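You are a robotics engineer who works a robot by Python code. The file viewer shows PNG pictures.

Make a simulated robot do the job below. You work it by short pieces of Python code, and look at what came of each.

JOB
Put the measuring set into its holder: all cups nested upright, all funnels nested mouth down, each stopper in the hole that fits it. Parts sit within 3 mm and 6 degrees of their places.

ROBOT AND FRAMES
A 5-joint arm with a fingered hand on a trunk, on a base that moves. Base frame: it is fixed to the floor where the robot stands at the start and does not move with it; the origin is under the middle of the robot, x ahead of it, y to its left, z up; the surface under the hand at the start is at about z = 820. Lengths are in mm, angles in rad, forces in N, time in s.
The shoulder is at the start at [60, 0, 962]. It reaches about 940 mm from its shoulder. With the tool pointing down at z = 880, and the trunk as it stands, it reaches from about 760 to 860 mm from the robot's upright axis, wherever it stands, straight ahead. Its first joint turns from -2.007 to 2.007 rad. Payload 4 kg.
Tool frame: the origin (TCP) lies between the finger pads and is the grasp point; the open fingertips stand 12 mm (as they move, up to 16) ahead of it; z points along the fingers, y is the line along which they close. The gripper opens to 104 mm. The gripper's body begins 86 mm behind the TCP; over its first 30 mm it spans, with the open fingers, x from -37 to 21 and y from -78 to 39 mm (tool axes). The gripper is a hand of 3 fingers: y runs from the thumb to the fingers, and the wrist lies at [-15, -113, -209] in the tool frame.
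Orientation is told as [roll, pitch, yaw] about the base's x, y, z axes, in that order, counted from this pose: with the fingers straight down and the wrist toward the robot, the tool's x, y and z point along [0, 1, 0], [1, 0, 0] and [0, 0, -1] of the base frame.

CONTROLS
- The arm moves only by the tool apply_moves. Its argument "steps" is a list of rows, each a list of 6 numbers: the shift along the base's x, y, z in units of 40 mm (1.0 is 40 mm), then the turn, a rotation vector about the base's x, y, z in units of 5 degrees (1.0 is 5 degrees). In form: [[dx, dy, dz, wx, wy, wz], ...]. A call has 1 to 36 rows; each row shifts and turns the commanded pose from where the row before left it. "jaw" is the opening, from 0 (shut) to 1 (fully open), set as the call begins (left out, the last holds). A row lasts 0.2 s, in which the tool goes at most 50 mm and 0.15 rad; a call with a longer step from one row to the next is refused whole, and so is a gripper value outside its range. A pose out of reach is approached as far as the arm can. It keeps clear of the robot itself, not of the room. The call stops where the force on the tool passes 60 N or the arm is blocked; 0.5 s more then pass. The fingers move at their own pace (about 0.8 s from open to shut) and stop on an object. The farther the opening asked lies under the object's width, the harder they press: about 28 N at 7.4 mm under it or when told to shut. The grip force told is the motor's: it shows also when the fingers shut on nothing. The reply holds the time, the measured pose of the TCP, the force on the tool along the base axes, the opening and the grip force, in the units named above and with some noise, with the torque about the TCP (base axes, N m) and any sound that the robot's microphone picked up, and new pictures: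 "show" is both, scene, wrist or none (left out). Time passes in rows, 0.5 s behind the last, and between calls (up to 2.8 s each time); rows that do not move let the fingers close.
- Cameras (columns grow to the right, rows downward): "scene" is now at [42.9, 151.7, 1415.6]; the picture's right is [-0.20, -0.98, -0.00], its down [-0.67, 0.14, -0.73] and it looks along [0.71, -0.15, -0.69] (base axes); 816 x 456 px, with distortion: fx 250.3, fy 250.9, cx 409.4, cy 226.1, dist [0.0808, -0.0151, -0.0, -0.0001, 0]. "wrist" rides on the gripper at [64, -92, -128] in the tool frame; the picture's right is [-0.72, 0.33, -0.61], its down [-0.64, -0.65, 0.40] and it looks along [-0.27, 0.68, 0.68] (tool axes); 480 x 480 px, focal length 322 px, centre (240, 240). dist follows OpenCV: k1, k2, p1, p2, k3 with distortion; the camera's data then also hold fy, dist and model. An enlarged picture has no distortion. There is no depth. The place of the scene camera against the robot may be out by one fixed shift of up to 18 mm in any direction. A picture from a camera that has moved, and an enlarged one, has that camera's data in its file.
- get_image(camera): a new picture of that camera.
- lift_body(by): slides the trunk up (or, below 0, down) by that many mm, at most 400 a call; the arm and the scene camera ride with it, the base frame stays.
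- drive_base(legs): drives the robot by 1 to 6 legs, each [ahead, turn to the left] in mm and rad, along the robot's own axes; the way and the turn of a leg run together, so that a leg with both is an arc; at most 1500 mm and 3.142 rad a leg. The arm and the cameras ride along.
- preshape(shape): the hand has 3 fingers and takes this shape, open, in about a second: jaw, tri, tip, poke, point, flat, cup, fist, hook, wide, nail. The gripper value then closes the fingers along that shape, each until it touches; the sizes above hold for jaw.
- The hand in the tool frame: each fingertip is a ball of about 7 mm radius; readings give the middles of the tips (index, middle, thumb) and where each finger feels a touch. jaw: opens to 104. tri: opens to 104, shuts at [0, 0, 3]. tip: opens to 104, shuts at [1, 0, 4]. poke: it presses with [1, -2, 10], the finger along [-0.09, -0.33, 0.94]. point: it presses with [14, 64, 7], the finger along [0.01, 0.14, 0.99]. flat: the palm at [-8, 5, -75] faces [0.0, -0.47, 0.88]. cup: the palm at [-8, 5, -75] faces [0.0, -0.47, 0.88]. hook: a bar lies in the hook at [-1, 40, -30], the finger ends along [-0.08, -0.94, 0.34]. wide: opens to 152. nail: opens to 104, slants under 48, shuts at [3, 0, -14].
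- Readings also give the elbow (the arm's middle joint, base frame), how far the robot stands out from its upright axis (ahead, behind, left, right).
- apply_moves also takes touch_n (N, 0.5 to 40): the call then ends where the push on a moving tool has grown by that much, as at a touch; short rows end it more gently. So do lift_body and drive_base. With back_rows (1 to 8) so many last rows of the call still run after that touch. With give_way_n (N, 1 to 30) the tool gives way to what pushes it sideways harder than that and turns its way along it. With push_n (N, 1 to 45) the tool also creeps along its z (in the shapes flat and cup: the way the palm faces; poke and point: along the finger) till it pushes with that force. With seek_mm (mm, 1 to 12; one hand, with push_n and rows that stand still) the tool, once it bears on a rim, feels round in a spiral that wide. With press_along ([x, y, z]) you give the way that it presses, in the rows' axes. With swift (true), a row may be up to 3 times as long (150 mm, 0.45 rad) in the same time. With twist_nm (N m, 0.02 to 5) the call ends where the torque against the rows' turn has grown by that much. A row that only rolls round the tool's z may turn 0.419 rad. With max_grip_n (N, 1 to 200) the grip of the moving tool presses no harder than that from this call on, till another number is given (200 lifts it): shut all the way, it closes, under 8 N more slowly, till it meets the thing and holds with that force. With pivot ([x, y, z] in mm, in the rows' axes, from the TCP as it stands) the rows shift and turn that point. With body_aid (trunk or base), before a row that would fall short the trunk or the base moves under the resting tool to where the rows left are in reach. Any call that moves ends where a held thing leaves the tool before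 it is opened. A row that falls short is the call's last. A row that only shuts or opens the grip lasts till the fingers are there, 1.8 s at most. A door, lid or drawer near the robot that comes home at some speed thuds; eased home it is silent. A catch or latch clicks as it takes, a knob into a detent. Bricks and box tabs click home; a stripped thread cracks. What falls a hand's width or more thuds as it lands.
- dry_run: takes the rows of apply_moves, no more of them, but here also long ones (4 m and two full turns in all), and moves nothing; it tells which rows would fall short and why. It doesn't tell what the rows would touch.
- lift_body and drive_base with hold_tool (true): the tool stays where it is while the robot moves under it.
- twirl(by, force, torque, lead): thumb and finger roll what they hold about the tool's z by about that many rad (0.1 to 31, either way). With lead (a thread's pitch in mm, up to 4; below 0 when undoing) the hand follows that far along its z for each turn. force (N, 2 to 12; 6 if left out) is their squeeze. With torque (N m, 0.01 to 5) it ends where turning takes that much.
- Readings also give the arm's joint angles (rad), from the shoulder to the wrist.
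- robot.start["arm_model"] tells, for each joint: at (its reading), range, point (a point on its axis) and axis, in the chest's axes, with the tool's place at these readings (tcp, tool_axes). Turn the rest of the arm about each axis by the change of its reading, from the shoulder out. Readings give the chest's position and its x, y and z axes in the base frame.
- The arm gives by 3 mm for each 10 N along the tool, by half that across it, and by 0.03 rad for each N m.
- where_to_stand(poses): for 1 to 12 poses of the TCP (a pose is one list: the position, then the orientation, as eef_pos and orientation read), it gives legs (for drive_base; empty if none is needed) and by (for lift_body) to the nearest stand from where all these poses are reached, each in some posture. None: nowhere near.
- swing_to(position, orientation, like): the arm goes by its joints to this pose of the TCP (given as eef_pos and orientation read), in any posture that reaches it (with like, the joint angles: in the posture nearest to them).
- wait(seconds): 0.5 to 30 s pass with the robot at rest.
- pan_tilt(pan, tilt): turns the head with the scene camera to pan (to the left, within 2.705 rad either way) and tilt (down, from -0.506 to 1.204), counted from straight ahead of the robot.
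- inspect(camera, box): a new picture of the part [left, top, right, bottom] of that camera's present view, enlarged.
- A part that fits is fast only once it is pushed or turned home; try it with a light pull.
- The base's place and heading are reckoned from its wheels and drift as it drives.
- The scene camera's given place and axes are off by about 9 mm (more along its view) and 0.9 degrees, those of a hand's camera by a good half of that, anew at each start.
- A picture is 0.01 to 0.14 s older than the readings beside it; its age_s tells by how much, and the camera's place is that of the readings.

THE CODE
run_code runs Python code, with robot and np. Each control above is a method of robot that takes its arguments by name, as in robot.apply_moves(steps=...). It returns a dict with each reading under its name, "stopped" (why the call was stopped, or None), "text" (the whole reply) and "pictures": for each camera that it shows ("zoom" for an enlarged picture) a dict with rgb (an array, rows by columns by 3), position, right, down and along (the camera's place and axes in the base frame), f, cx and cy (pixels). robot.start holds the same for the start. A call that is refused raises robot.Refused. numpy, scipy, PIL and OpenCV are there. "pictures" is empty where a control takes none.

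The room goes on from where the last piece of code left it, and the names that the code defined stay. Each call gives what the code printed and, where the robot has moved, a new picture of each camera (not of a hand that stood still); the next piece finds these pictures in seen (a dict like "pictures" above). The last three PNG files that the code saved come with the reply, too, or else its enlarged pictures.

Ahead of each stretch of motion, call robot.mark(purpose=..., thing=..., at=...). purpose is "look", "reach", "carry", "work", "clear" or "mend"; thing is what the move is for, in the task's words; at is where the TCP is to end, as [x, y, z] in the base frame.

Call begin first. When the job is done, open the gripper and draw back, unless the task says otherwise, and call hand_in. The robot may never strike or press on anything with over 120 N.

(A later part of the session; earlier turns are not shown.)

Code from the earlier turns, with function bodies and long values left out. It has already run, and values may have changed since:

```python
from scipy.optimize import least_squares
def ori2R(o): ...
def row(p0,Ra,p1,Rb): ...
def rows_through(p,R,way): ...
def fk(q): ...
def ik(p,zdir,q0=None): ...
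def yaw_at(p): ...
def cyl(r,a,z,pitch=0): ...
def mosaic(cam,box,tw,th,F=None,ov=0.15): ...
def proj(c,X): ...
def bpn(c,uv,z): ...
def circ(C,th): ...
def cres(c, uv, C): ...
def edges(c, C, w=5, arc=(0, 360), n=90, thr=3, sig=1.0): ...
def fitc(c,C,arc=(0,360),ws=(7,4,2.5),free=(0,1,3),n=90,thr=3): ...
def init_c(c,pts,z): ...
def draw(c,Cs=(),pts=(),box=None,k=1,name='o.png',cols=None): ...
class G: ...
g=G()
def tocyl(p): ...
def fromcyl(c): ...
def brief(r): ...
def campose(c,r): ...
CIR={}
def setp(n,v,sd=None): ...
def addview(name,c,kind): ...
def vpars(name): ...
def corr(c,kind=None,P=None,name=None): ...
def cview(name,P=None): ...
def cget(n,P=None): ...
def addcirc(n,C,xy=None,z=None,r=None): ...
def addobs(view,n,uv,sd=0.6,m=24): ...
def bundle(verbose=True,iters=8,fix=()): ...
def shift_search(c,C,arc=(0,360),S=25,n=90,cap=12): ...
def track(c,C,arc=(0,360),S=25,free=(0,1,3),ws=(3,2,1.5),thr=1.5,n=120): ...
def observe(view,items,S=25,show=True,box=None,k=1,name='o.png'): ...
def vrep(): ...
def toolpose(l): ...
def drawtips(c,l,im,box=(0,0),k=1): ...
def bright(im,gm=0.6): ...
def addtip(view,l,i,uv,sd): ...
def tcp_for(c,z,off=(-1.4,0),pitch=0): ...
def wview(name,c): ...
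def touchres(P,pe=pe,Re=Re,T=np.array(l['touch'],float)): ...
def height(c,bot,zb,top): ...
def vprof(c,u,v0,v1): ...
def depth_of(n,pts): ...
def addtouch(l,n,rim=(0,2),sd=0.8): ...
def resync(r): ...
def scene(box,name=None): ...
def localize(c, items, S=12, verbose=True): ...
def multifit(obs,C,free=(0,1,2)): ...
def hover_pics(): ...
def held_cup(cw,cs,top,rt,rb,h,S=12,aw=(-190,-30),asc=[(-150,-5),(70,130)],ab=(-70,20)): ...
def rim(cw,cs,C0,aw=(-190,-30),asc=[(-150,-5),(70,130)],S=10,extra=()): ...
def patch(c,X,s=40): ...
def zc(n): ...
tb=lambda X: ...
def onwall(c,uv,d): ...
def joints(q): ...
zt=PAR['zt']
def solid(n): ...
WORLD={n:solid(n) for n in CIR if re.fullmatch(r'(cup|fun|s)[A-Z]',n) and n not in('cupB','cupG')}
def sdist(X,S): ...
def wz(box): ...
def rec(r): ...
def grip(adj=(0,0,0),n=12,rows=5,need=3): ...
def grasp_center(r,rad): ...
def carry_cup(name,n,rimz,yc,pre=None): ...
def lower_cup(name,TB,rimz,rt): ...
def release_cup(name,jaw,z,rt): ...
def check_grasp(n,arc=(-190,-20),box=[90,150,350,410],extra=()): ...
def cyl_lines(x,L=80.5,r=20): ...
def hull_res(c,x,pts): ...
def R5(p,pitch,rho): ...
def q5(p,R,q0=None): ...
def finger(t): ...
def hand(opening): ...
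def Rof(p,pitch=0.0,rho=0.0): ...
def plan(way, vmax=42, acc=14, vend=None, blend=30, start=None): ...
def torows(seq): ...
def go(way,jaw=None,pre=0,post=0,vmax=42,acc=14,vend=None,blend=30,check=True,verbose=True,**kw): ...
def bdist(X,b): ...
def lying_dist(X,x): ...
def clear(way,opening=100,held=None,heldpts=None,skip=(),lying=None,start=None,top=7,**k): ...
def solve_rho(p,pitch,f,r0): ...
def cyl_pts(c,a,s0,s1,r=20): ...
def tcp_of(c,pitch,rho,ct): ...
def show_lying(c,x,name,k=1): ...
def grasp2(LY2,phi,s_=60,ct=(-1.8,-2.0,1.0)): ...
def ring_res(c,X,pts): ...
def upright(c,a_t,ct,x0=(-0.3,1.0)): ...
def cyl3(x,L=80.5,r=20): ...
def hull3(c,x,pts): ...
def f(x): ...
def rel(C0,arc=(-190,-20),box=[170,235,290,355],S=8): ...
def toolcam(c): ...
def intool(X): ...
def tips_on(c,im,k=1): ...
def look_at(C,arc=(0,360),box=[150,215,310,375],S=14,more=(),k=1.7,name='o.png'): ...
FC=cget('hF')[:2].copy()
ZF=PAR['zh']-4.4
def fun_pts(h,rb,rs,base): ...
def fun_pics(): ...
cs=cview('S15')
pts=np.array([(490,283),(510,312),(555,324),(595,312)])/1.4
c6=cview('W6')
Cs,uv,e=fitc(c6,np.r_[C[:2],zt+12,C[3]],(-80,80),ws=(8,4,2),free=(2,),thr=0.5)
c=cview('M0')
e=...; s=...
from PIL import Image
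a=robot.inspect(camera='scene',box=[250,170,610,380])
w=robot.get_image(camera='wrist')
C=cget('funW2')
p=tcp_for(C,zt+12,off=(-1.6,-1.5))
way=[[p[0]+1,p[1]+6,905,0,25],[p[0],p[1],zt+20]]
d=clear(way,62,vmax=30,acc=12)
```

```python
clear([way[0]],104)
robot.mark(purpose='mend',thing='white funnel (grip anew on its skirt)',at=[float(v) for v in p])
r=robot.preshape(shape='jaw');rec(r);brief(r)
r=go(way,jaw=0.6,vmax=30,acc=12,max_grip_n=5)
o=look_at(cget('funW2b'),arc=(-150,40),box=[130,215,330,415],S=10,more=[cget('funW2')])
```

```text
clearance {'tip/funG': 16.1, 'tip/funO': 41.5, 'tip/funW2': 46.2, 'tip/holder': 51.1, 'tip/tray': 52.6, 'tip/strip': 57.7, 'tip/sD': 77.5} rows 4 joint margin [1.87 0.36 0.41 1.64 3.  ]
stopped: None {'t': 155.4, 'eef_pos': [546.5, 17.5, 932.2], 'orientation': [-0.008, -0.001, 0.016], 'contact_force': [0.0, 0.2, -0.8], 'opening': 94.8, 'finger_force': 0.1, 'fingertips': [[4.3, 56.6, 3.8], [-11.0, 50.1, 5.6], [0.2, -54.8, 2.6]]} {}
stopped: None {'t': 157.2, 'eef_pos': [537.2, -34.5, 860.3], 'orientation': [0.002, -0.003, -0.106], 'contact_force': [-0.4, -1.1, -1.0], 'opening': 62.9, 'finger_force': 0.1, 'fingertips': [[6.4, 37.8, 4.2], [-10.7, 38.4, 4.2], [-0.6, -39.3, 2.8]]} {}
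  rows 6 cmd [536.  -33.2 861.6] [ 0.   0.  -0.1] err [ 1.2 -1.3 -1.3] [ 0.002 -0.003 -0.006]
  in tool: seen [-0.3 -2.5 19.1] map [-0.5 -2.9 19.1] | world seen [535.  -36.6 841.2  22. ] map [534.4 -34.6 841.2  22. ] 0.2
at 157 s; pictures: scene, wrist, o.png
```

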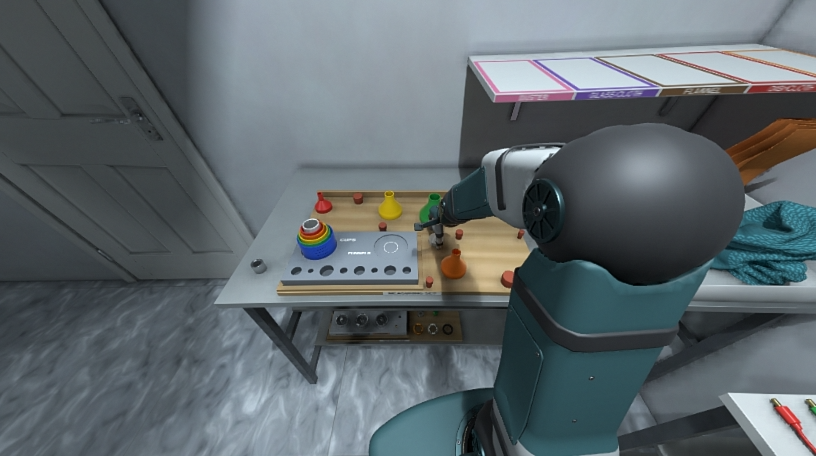

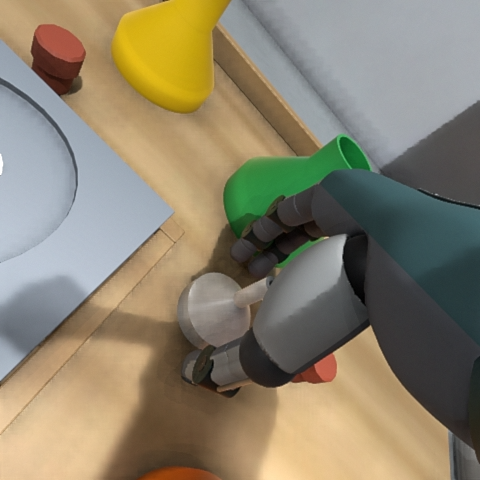

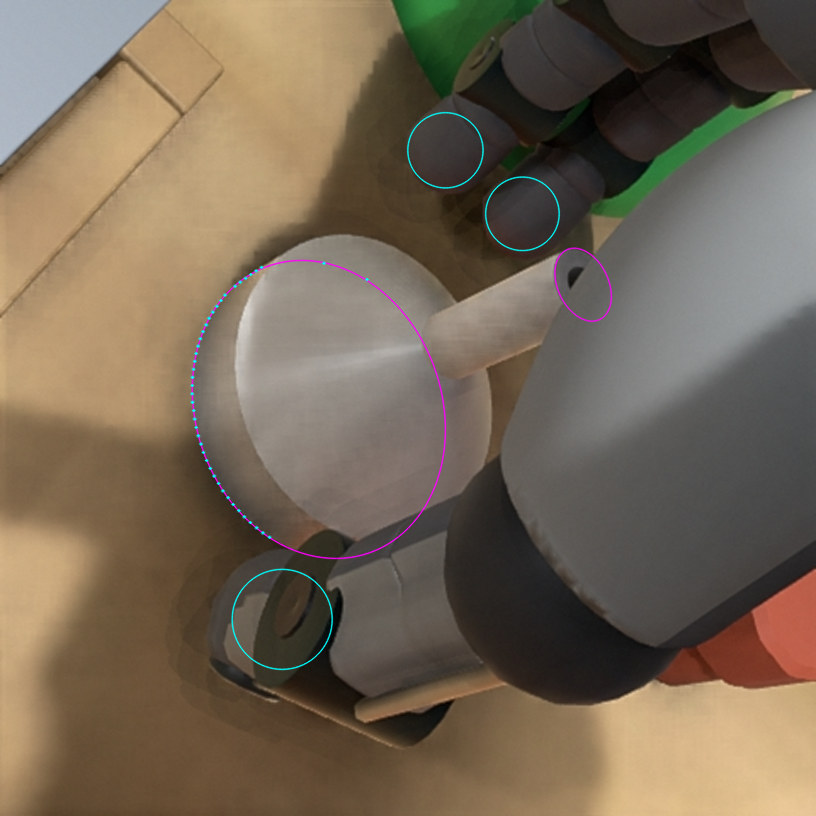

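```python
d=g.R@np.array([1.2,-0.7,0]);d[2]=-6.8
r=go([g.p+d],touch_n=2.5,acc=8)
r=grip(n=5,rows=5)
o=look_at(cget('funW2b'),arc=(-150,40),box=[130,215,330,415],S=10,more=[cget('funW2')])
```

```text
stopped: None {'t': 157.9, 'eef_pos': [535.5, -32.2, 854.0], 'orientation': [0.002, -0.003, -0.105], 'contact_force': [-0.1, 0.3, 0.5], 'opening': 62.9, 'finger_force': 0.1, 'fingertips': [[6.4, 37.8, 4.2], [-10.7, 38.4, 4.2], [-0.6, -39.3, 2.8]]} {}
  rows 2 cmd [535.4 -31.9 854.8] [ 0.     0.    -0.098] err [ 0.1 -0.3 -0.8] [ 0.002 -0.003 -0.007]
stopped: None {'t': 160.1, 'eef_pos': [535.5, -32.1, 854.2], 'orientation': [0.002, -0.003, -0.105], 'contact_force': [0.1, -0.5, -0.3], 'opening': 38.0, 'finger_force': 5.4, 'fingertips': [[6.6, 23.1, 4.3], [-11.1, 24.7, 3.7], [-0.3, -28.6, 3.6]]} {'mean force': [-0.15, -0.05, -0.04], 'touch': [[4.4, 18.7, 4.5], [-10.7, 18.7, 3.3], [-0.2, -23.6, 3.0]]}
  rows 6 cmd [535.4 -31.9 854.8] [ 0.     0.    -0.098] err [ 0.1 -0.2 -0.6] [ 0.002 -0.003 -0.007]
  in tool: seen [-2.  -2.4 13. ] map [-2.7 -0.9 13. ] | world seen [531.6 -35.9 841.2  22. ] map [534.4 -34.6 841.2  22. ] 0.33
at 160 s; pictures: scene, wrist, o.png
```

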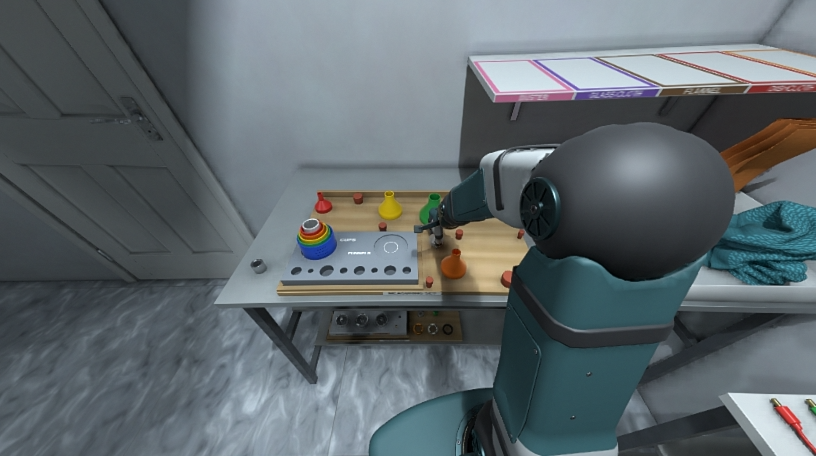

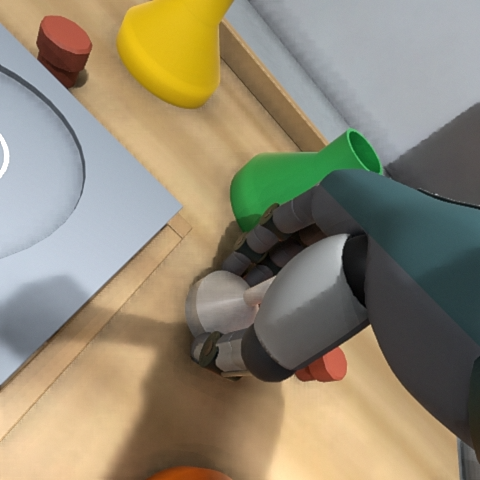

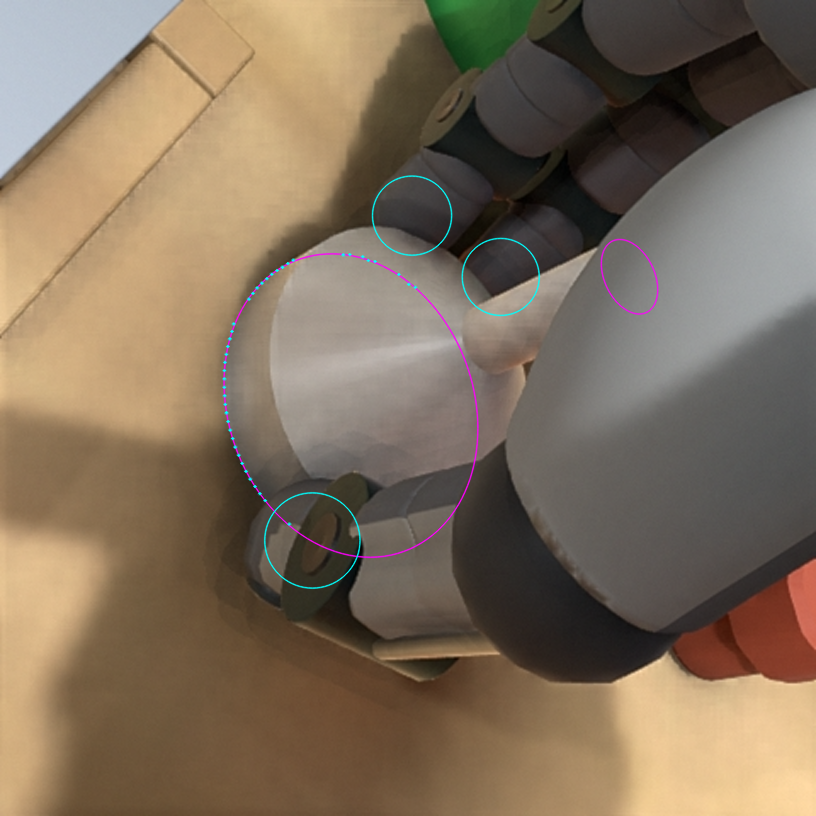

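```python
WORLD.pop('funW2',None)
print(FC,ZF)
base_t=np.array([-2.0,-2.4,12.8])
pt=tcp_for(FC,ZF+12.8+6,off=base_t[:2])
way=[[g.p[0],g.p[1]+2,892,0,16],[pt[0],pt[1]-8,892,0,14],list(pt)]
clear(way,40,heldpts=fun_pts(55.6,22,4.5,base_t),vmax=26,acc=10)
robot.mark(purpose='carry',thing='white funnel',at=[float(pt[0]),float(pt[1]),float(ZF+12.8)])
r=go(way,vmax=26,acc=10)
W,S=fun_pics()
Image.fromarray(W['rgb']).save('w.png');Image.fromarray(S['rgb']).save('s.png')
```

```text
[515.15046567 104.62483175] 866.227417298891
clearance {'held/tray': 0.4, 'held/holder': 1.6, 'tip/tray': 2.4, 'tip/holder': 3.6, 'finger/funG': 19.0, 'held/strip': 20.8, 'tip/strip': 23.7} rows 10 joint margin [1.76 0.38 0.35 1.77 3.  ]
stopped: None {'t': 162.6, 'eef_pos': [517.5, 106.8, 883.7], 'orientation': [0.002, -0.003, 0.192], 'contact_force': [-0.5, -0.7, -0.2], 'opening': 35.4, 'finger_force': 5.1, 'fingertips': [[6.4, 24.0, 4.1], [-11.1, 24.7, 3.7], [-0.3, -28.6, 3.6]]} {'touch': [[4.1, 18.7, 4.0], [-10.0, 19.1, 4.1], [0.3, -22.9, 2.9]]}
  rows 10 cmd [517.1 107.1 885. ] [0.    0.    0.198] err [ 0.4 -0.3 -1.3] [ 0.003 -0.003 -0.006]
at 163 s; pictures: scene, wrist, w.png, s.png
```

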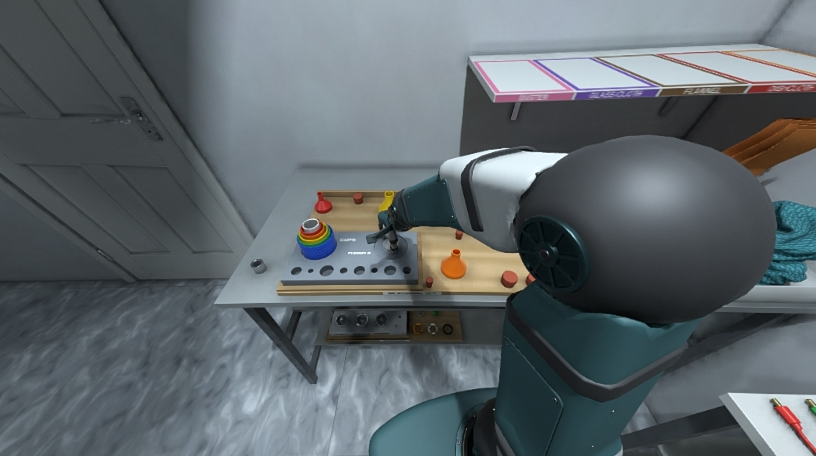

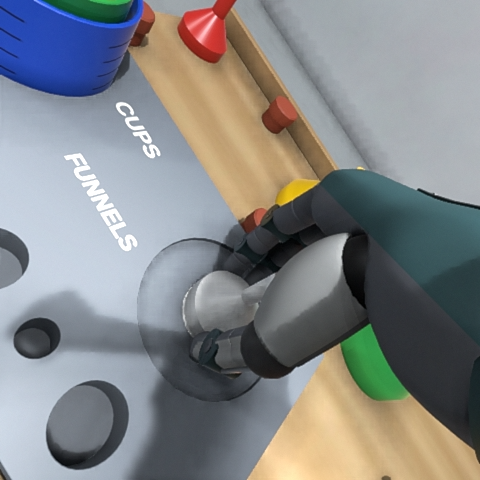

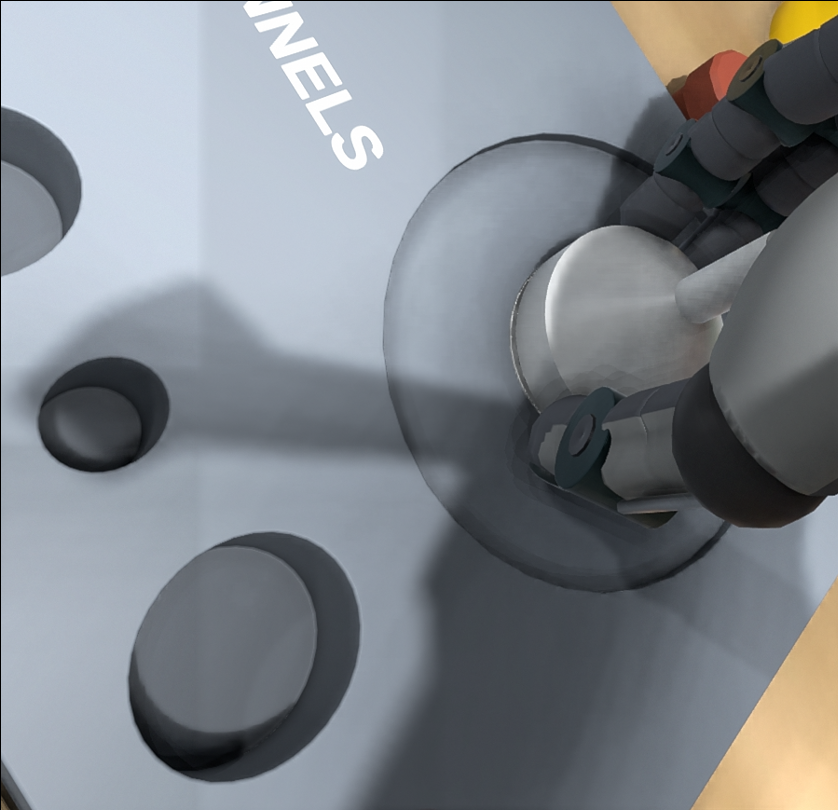

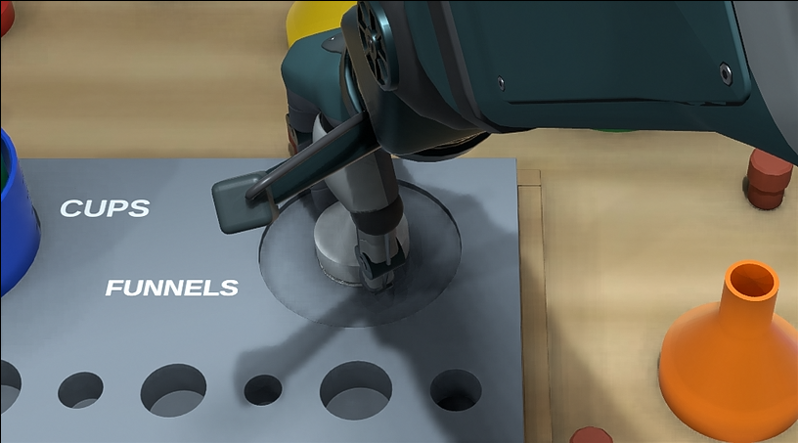

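```python
print([ (n,cget(n).round(1)) for n in CIR if n[0]=='h'])
Wc=localize(W,[('hF',(-170,120)),'h6','h7'])
Sc=corr(S)
l=g.log[-1];pe,Re=np.array(l['eef_pos']),ori2R(l['orientation'])
b=pe+Re@base_t;print('pred base',b)
top=np.r_[b[:2],b[2]+11.6,22.0]
C1,uv1,e1=track(Wc,top,(-160,30),8,free=(0,1));print(C1,e1,len(uv1))
draw(Wc,[C1,cget('hF'),np.r_[C1[:2],b[2],22],np.r_[C1[:2],b[2]+30,4.5],np.r_[FC,ZF,22]],[uv1],box=[350,100,800,620],k=1.8,name='o.png')
draw(Sc,[C1,cget('hF'),np.r_[C1[:2],b[2],22]],box=[240,160,480,340],k=4,name='o2.png')
```

```text
[('h1', array([483.8, 352.2, 870.8,  12.7])), ('h2', array([476.4, 317.2, 870.8,   6.7])), ('h3', array([468.1, 277.8, 870.8,  17.1])), ('h4', array([459.2, 235.5, 870.8,   9.6])), ('h5', array([450.9, 196.1, 870.8,  14.1])), ('h6', array([442.9, 158.2, 870.8,   8.1])), ('h7', array([434.5, 118.8, 870.8,  15.6])), ('h8', array([425.7,  76.5, 870.8,  11.1])), ('hC', array([556.4, 300.1, 870.8,  47.7])), ('hF', array([515. , 104.7, 870.8,  47.8]))]
   lm hF [ 0.5 -0.   0.  -0. ] 86 0.36
   lm h6 [ 0.2 -0.2  0.   0. ] 120 0.15
   lm h7 [ 0.3 -0.2  0.   0. ] 120 0.32
   pose corr [-0.25  0.   -0.09] [-0.0011  0.0002  0.0016]
pred base [515.55857694 104.41124224 870.88888323]
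[515.37524361 103.66633636 882.48888323  22.        ] 0.39607580625571953 52
at 163 s; pictures: o.png, o2.png
```

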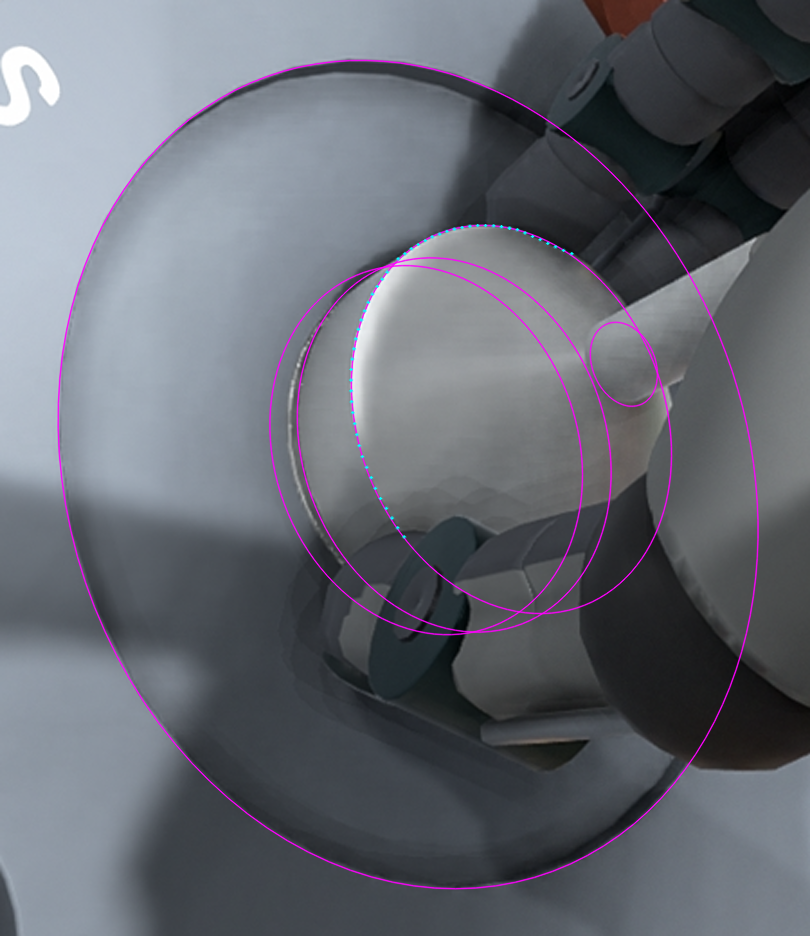

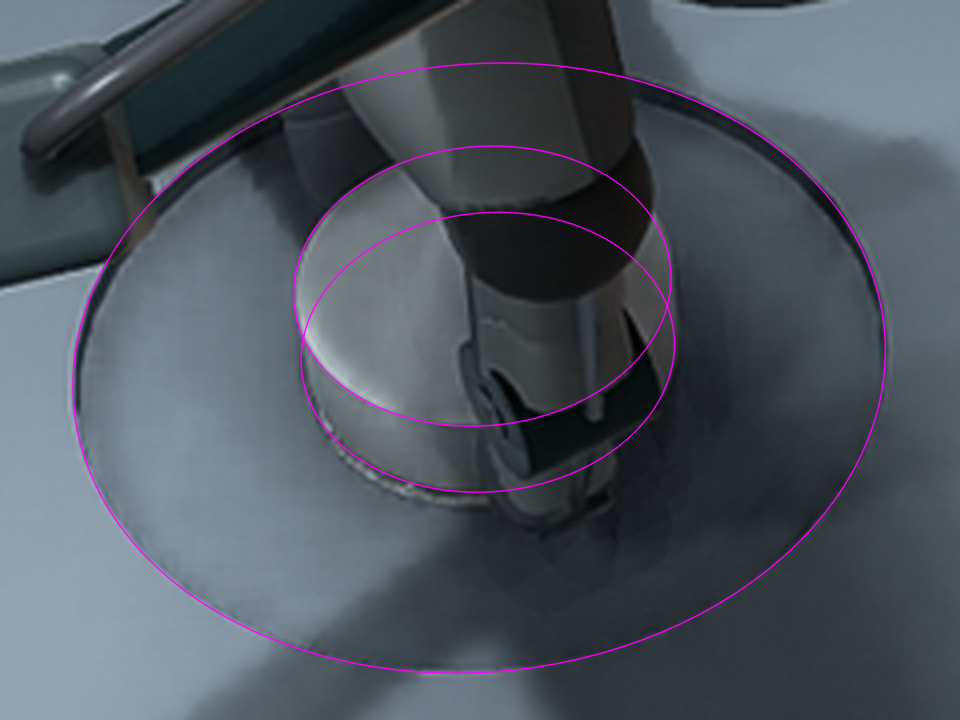

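```python
r=go([g.p+[-0.3,1.2,-2.0],g.p+[-0.3,1.2,-6.0]],touch_n=2,acc=4,vmax=3,blend=1)
def meas_skirt(z,rb,hs,arc=(-160,30),lm=[('hF',(-170,120)),'h6','h7'],c0=None):
    W,S=fun_pics();Wc=localize(W,lm,verbose=False);Sc=corr(S)
    top=np.r_[(FC if c0 is None else c0)[:2],z+hs,rb]
    C1,uv1,e1=track(Wc,top,arc,8,free=(0,1));print('skirt top',C1.round(2),round(e1,2),len(uv1))
    draw(Wc,[C1,cget('hF'),np.r_[C1[:2],z,rb]],[uv1],box=[350,100,800,620],k=1.6,name='o.png')
    draw(Sc,[C1,cget('hF'),np.r_[C1[:2],z,rb]],box=[240,160,480,340],k=4,name='o2.png')
    return C1,Wc,Sc
C1,Wc,Sc=meas_skirt(r['eef_pos'][2]-12.8,22,11.6)
```

```text
stopped: stopped in row 3: the force on the tool changed by as much as was asked; the commanded pose now lies on the row's line, as far along as the tool got {'t': 163.8, 'eef_pos': [517.8, 107.6, 881.3], 'orientation': [0.003, -0.001, 0.192], 'contact_force': [-0.2, 0.5, 1.2], 'opening': 35.6, 'finger_force': 4.9, 'fingertips': [[6.4, 24.0, 4.1], [-11.1, 24.7, 3.7], [-0.3, -28.6, 3.6]]} {'touch': [[4.4, 19.1, 4.2], [-10.5, 18.4, 4.0], [-1.4, -22.7, 2.9]]}
  rows 3 cmd [516.8 108.3 881.3] [0.    0.    0.201] err [ 1.  -0.7  0. ] [ 0.003 -0.    -0.009]
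skirt top [515.03 104.54 880.1   22.  ] 0.35 46
at 164 s; pictures: scene, wrist, o.png, o2.png
```

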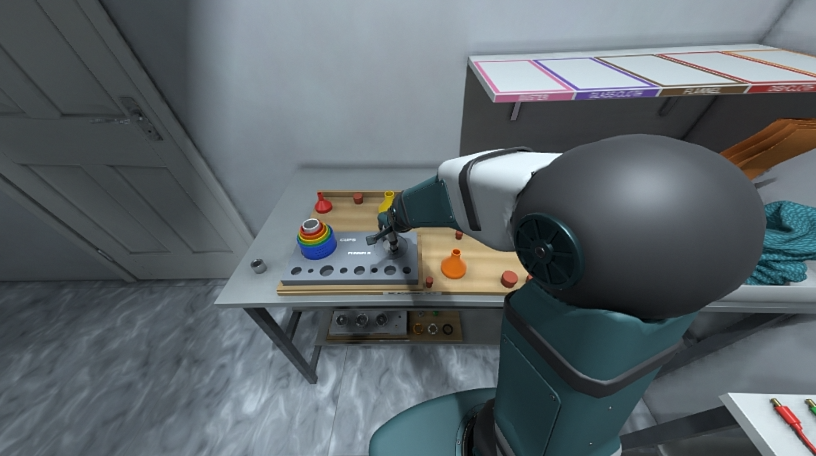

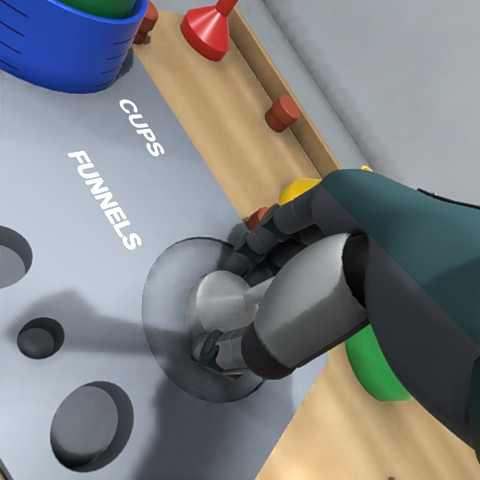

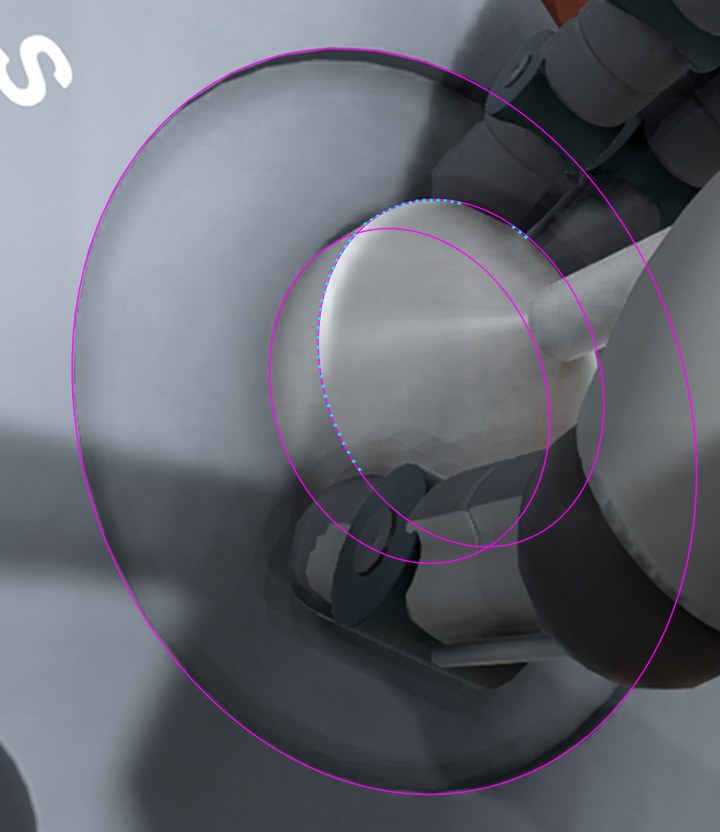

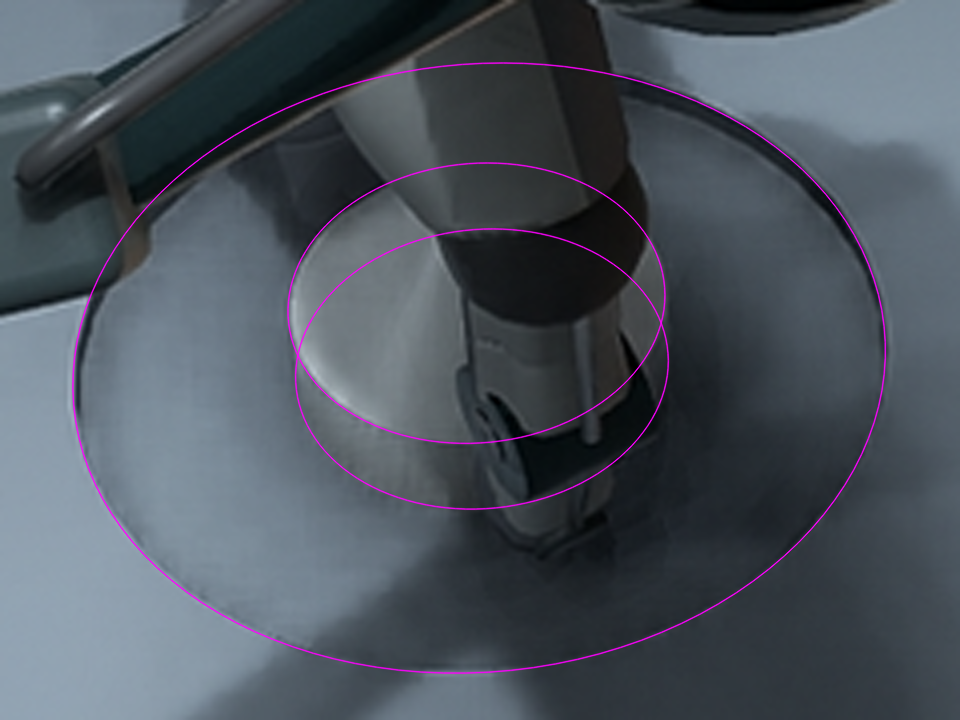

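```python
ZF=868.3
def stack_solid(h,rb,hs,rs,sl): return dict(xy=np.array(FC[:2]),prof=[(ZF-3,rb),(ZF+hs,rb),(ZF+h-sl,rs),(ZF+h,rs)])
WORLD['stack']=stack_solid(55.6,22,11.6,4.5,26)
C=cget('funR')
p=tcp_for(C,zt+12.3,off=(-2.0,-1.8))
way=[[g.p[0],g.p[1],950,0,22],[p[0]-8,p[1]-30,940,0,40],[p[0],p[1],895,0,20],[p[0],p[1],zt+20]]
clear(way,68,top=10)
print(robot.dry_run(steps=torows(plan(way)))['text'])
```

```text
clearance {'tip/holder': -0.1, 'tip/funR': 4.3, 'tip/tray': 9.2, 'tip/stack': 9.8, 'finger/lip': 11.1, 'tip/strip': 19.9, 'finger/sC': 32.0, 'thumb/sA': 43.7, 'cam/nest': 62.0, 'tip/sB': 72.4} rows 14 joint margin [1.57 0.32 0.36 1.28 3.  ]
every row is in reach
fingertips at the last pose, as now bent (base frame): [[785.0, 316.0, 856.0], [791.0, 301.0, 856.0], [738.0, 291.0, 857.0]]
at 164 s; pictures: scene, wrist
```

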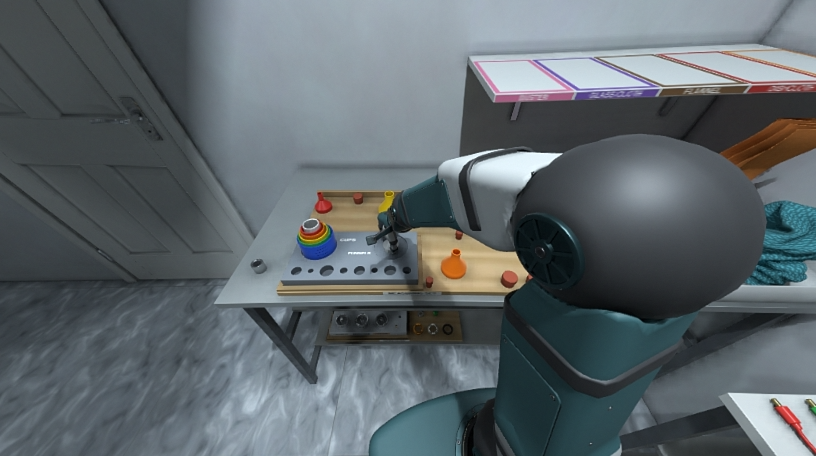

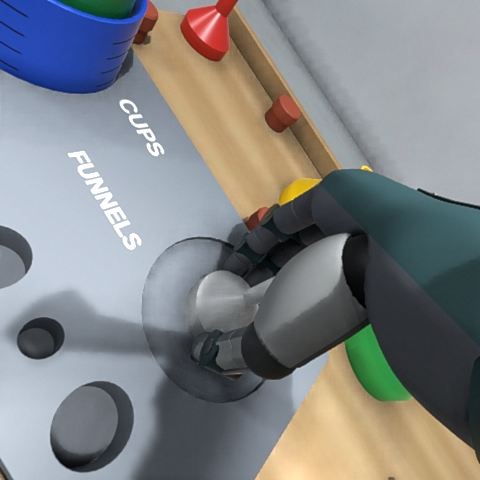

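```python
p=tcp_for(C,zt+12.3,off=(-2.0,-1.0))
way=[[g.p[0],g.p[1],950,0,22],[p[0]-8,p[1]-30,940,0,40],[p[0],p[1],895,0,20],[p[0],p[1],zt+21]]
robot.mark(purpose='reach',thing='red funnel',at=[float(v) for v in p])
r=go(way,jaw=0.68,pre=2)
o=look_at(cget('funRb'),arc=(-150,40),box=[130,215,330,415],S=10,more=[cget('funR')])
S=scene([330,205,464,279]);Sc=corr(S)
draw(Sc,[np.r_[FC,ZF+55.6,4.5],cget('hF'),np.r_[FC,ZF,22]],box=[220,100,480,340],k=3.5,name='o2.png');
```

```text
stopped: None {'t': 168.4, 'eef_pos': [762.9, 300.8, 861.0], 'orientation': [-0.002, -0.001, 0.381], 'contact_force': [-0.2, 0.3, -0.2], 'opening': 72.9, 'finger_force': 0.1, 'fingertips': [[5.8, 41.9, 4.1], [-11.2, 43.6, 4.5], [-0.1, -43.0, 2.9]]} {}
  rows 16 cmd [763.4 303.1 862.6] [0.    0.    0.387] err [-0.5 -2.3 -1.6] [-0.001 -0.002 -0.006]
  in tool: seen [ 0.5 -0.6 19.8] map [-0.1  0.3 19.8] | world seen [763.7 300.4 841.2  27.9] map [763.3 300.8 841.2  27.9] 0.22
at 168 s; pictures: scene, wrist, o.png, o2.png
```

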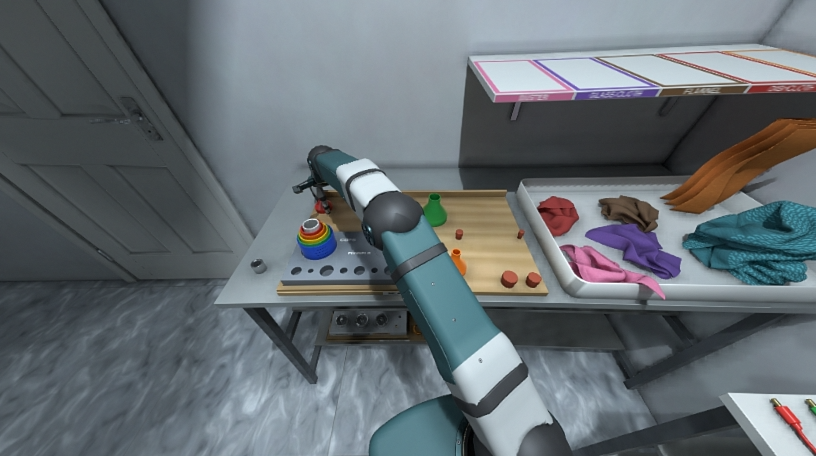

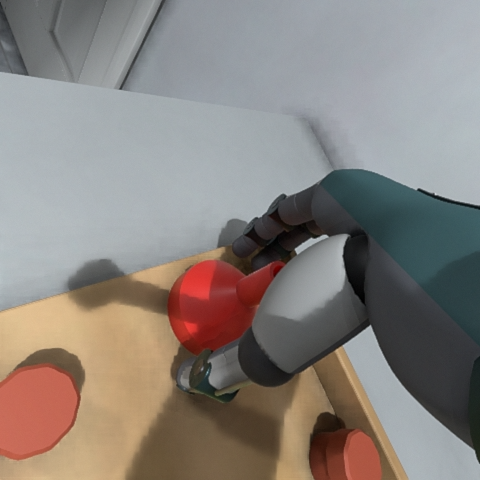

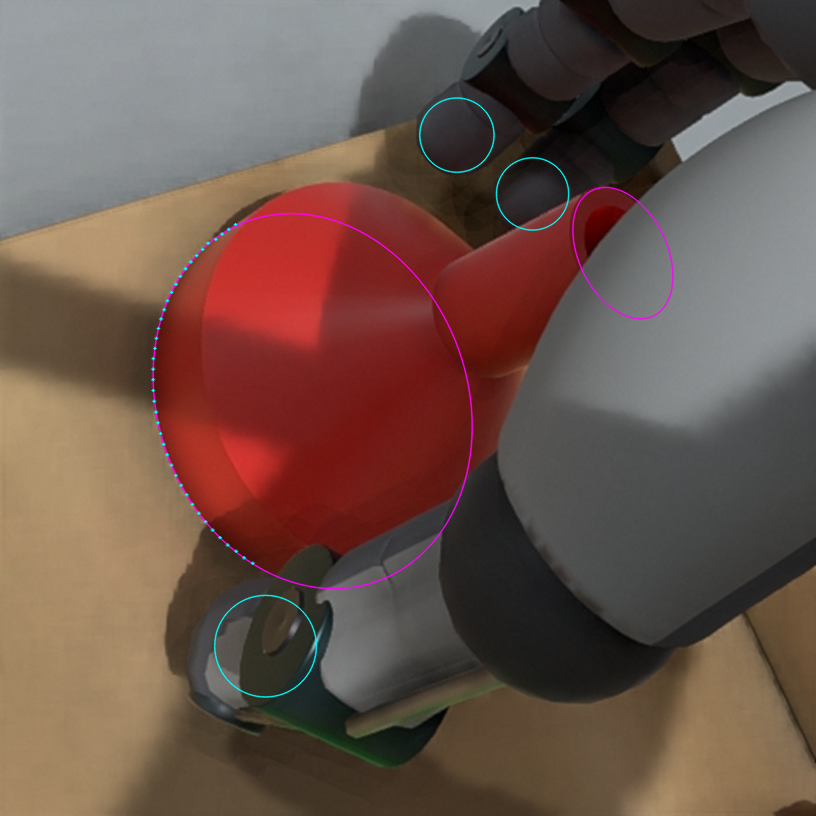

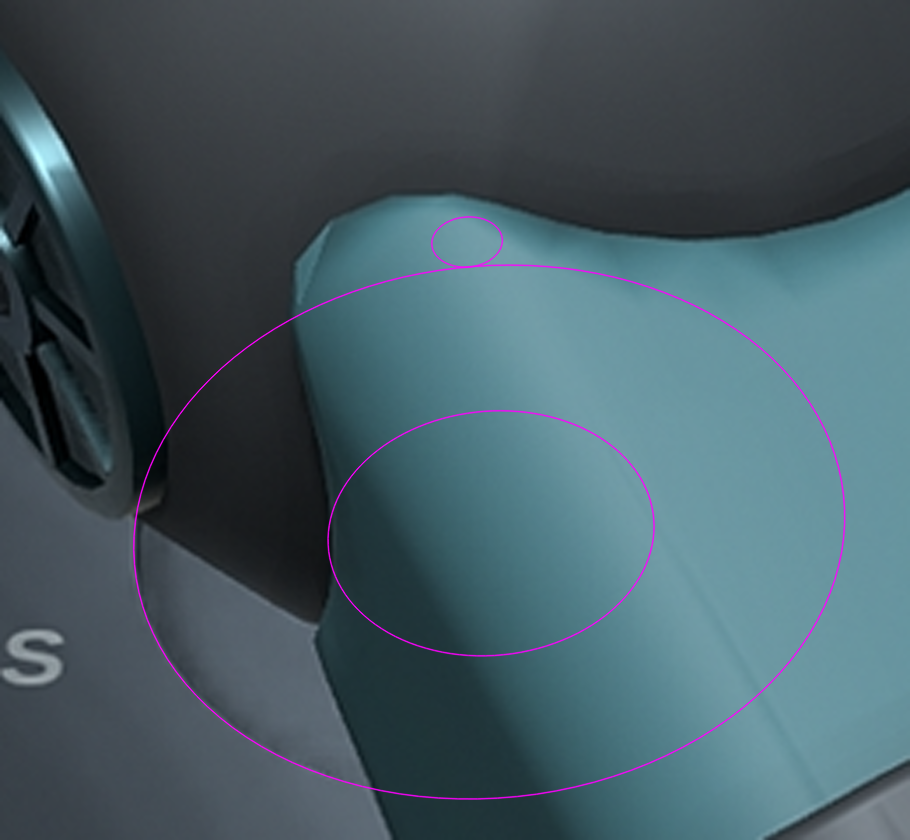

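```python
z=wz([130,215,330,415]);ct=toolcam(z);Cb,uv,e=track(ct,cget('funRb'),(-150,40),8,free=(0,1))
draw(ct,[Cb]+[np.r_[Cb[:2],Cb[2]+h,Cb[3]] for h in(10,13.5)],k=1.5,name='o.png');
```

```text
at 168 s; pictures: o.png
```

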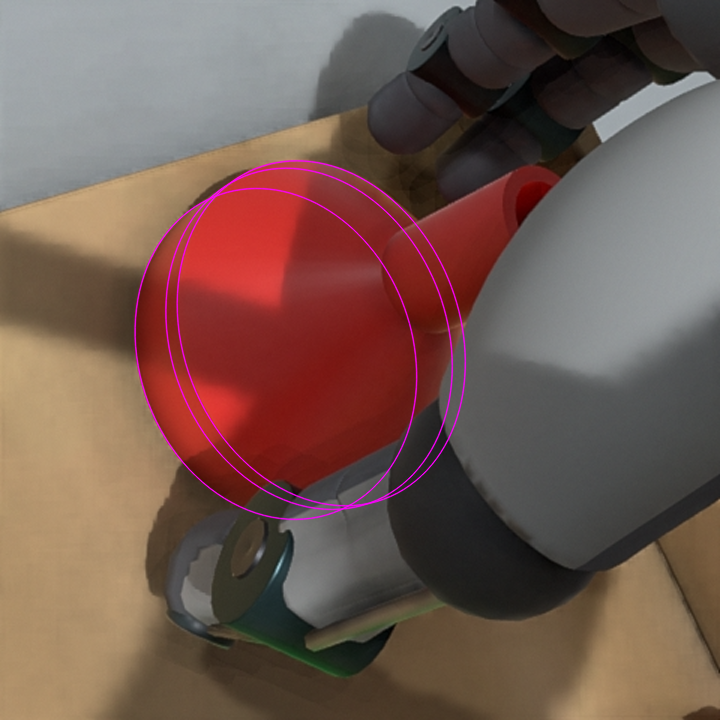

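```python
d=g.R@np.array([2.1,1.2,0]);d[2]=-7.4
r=go([g.p+d],touch_n=2.5,acc=8)
r=grip(n=6,rows=5)
o=look_at(cget('funRb'),arc=(-150,40),box=[130,215,330,415],S=10,more=[cget('funR'),np.r_[cget('funRb')[:2],zt+13.2,27.9]])
```

```text
stopped: None {'t': 169.1, 'eef_pos': [763.9, 304.1, 853.9], 'orientation': [0.0, -0.001, 0.381], 'contact_force': [-0.8, -0.9, 0.0], 'opening': 72.9, 'finger_force': 0.1, 'fingertips': [[5.8, 41.9, 4.1], [-11.2, 43.6, 4.5], [-0.1, -43.0, 2.9]]} {}
  rows 2 cmd [763.7 305.5 855.2] [0.   0.   0.39] err [ 0.2 -1.4 -1.3] [ 0.    -0.001 -0.009]
stopped: None {'t': 171.3, 'eef_pos': [763.8, 304.1, 854.2], 'orientation': [0.0, -0.001, 0.381], 'contact_force': [-0.2, -0.8, -0.2], 'opening': 47.3, 'finger_force': 6.2, 'fingertips': [[6.3, 27.7, 3.7], [-11.5, 27.7, 3.3], [-0.4, -35.5, 2.6]]} {'mean force': [0.05, -0.05, 0.24], 'touch': [[5.3, 22.9, 3.9], [-9.7, 22.8, 4.5], [-1.1, -31.2, 2.8]]}
  rows 6 cmd [763.7 305.5 855.2] [0.   0.   0.39] err [ 0.1 -1.4 -1. ] [ 0.    -0.001 -0.009]
  in tool: seen [-2.7 -3.4 13. ] map [-2.8 -1.7 13. ] | world seen [761.3 299.5 841.2  27.9] map [763.3 300.8 841.2  27.9] 0.18
at 171 s; pictures: scene, wrist, o.png
```

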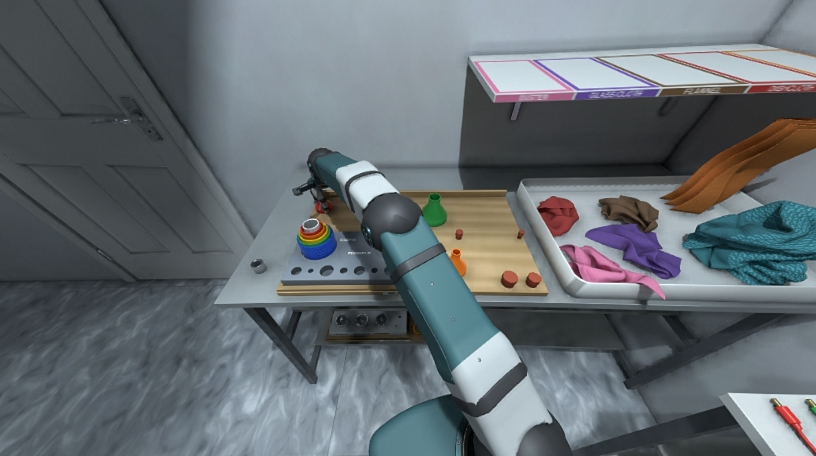

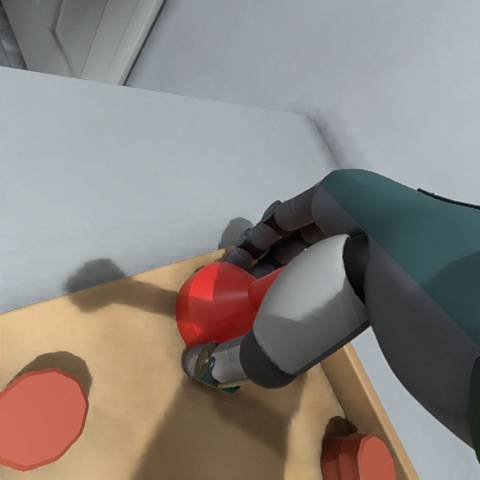

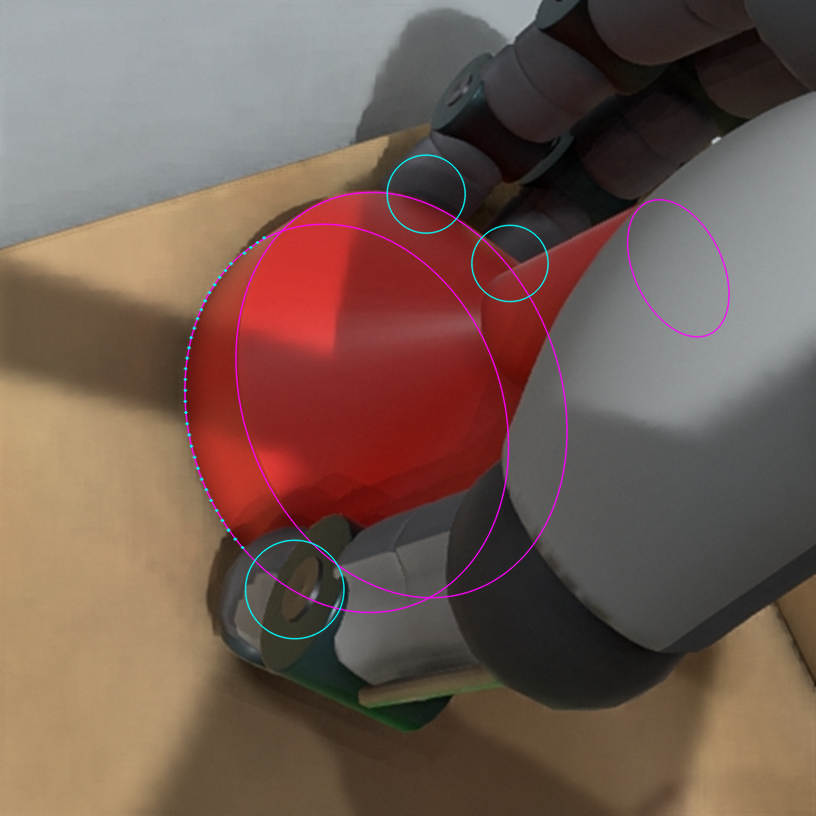

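```python
WORLD.pop('funR',None)
base_t=np.array([-2.7,-3.7,12.8])
pt=tcp_for(FC,905+12.8,off=base_t[:2])
way=[[g.p[0]-2,g.p[1]-2,900,0,22],[pt[0]+45,pt[1]+38,950,0,40],[pt[0],pt[1],950,0,14],list(pt)]
hp=fun_pts(63,27.9,8,base_t);hp=hp[np.hypot(*(hp[:,:2]-base_t[:2]).T)>25]
clear(way,50,heldpts=hp,vmax=34,acc=11,top=9)
robot.mark(purpose='carry',thing='red funnel',at=[float(pt[0]),float(pt[1]),float(ZF+12.8)])
r=go(way,vmax=34,acc=11)
W,S=fun_pics()
Image.fromarray(W['rgb']).save('w.png');Image.fromarray(S['rgb']).save('s.png')
```

```text
clearance {'held/tray': 0.8, 'tip/tray': 2.8, 'held/stack': 13.1, 'tip/stack': 16.9, 'finger/lip': 17.5, 'held/holder': 34.4, 'tip/holder': 36.4, 'held/lip': 37.0, 'held/sA': 45.7} rows 15 joint margin [1.56 0.33 0.41 1.3  3.  ]
stopped: None {'t': 174.7, 'eef_pos': [519.5, 105.8, 915.5], 'orientation': [0.001, 0.001, 0.199], 'contact_force': [-0.1, -0.5, 0.2], 'opening': 47.8, 'finger_force': 6.3, 'fingertips': [[5.6, 27.5, 4.5], [-11.5, 27.7, 3.3], [-0.4, -35.5, 2.6]]} {'touch': [[5.3, 22.4, 4.5], [-9.8, 23.1, 4.2], [-0.5, -30.5, 2.7]]}
  rows 15 cmd [518.2 108.  917.8] [0.  0.  0.2] err [ 1.3 -2.2 -2.3] [ 0.001  0.001 -0.001]
at 175 s; pictures: scene, wrist, w.png, s.png
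```

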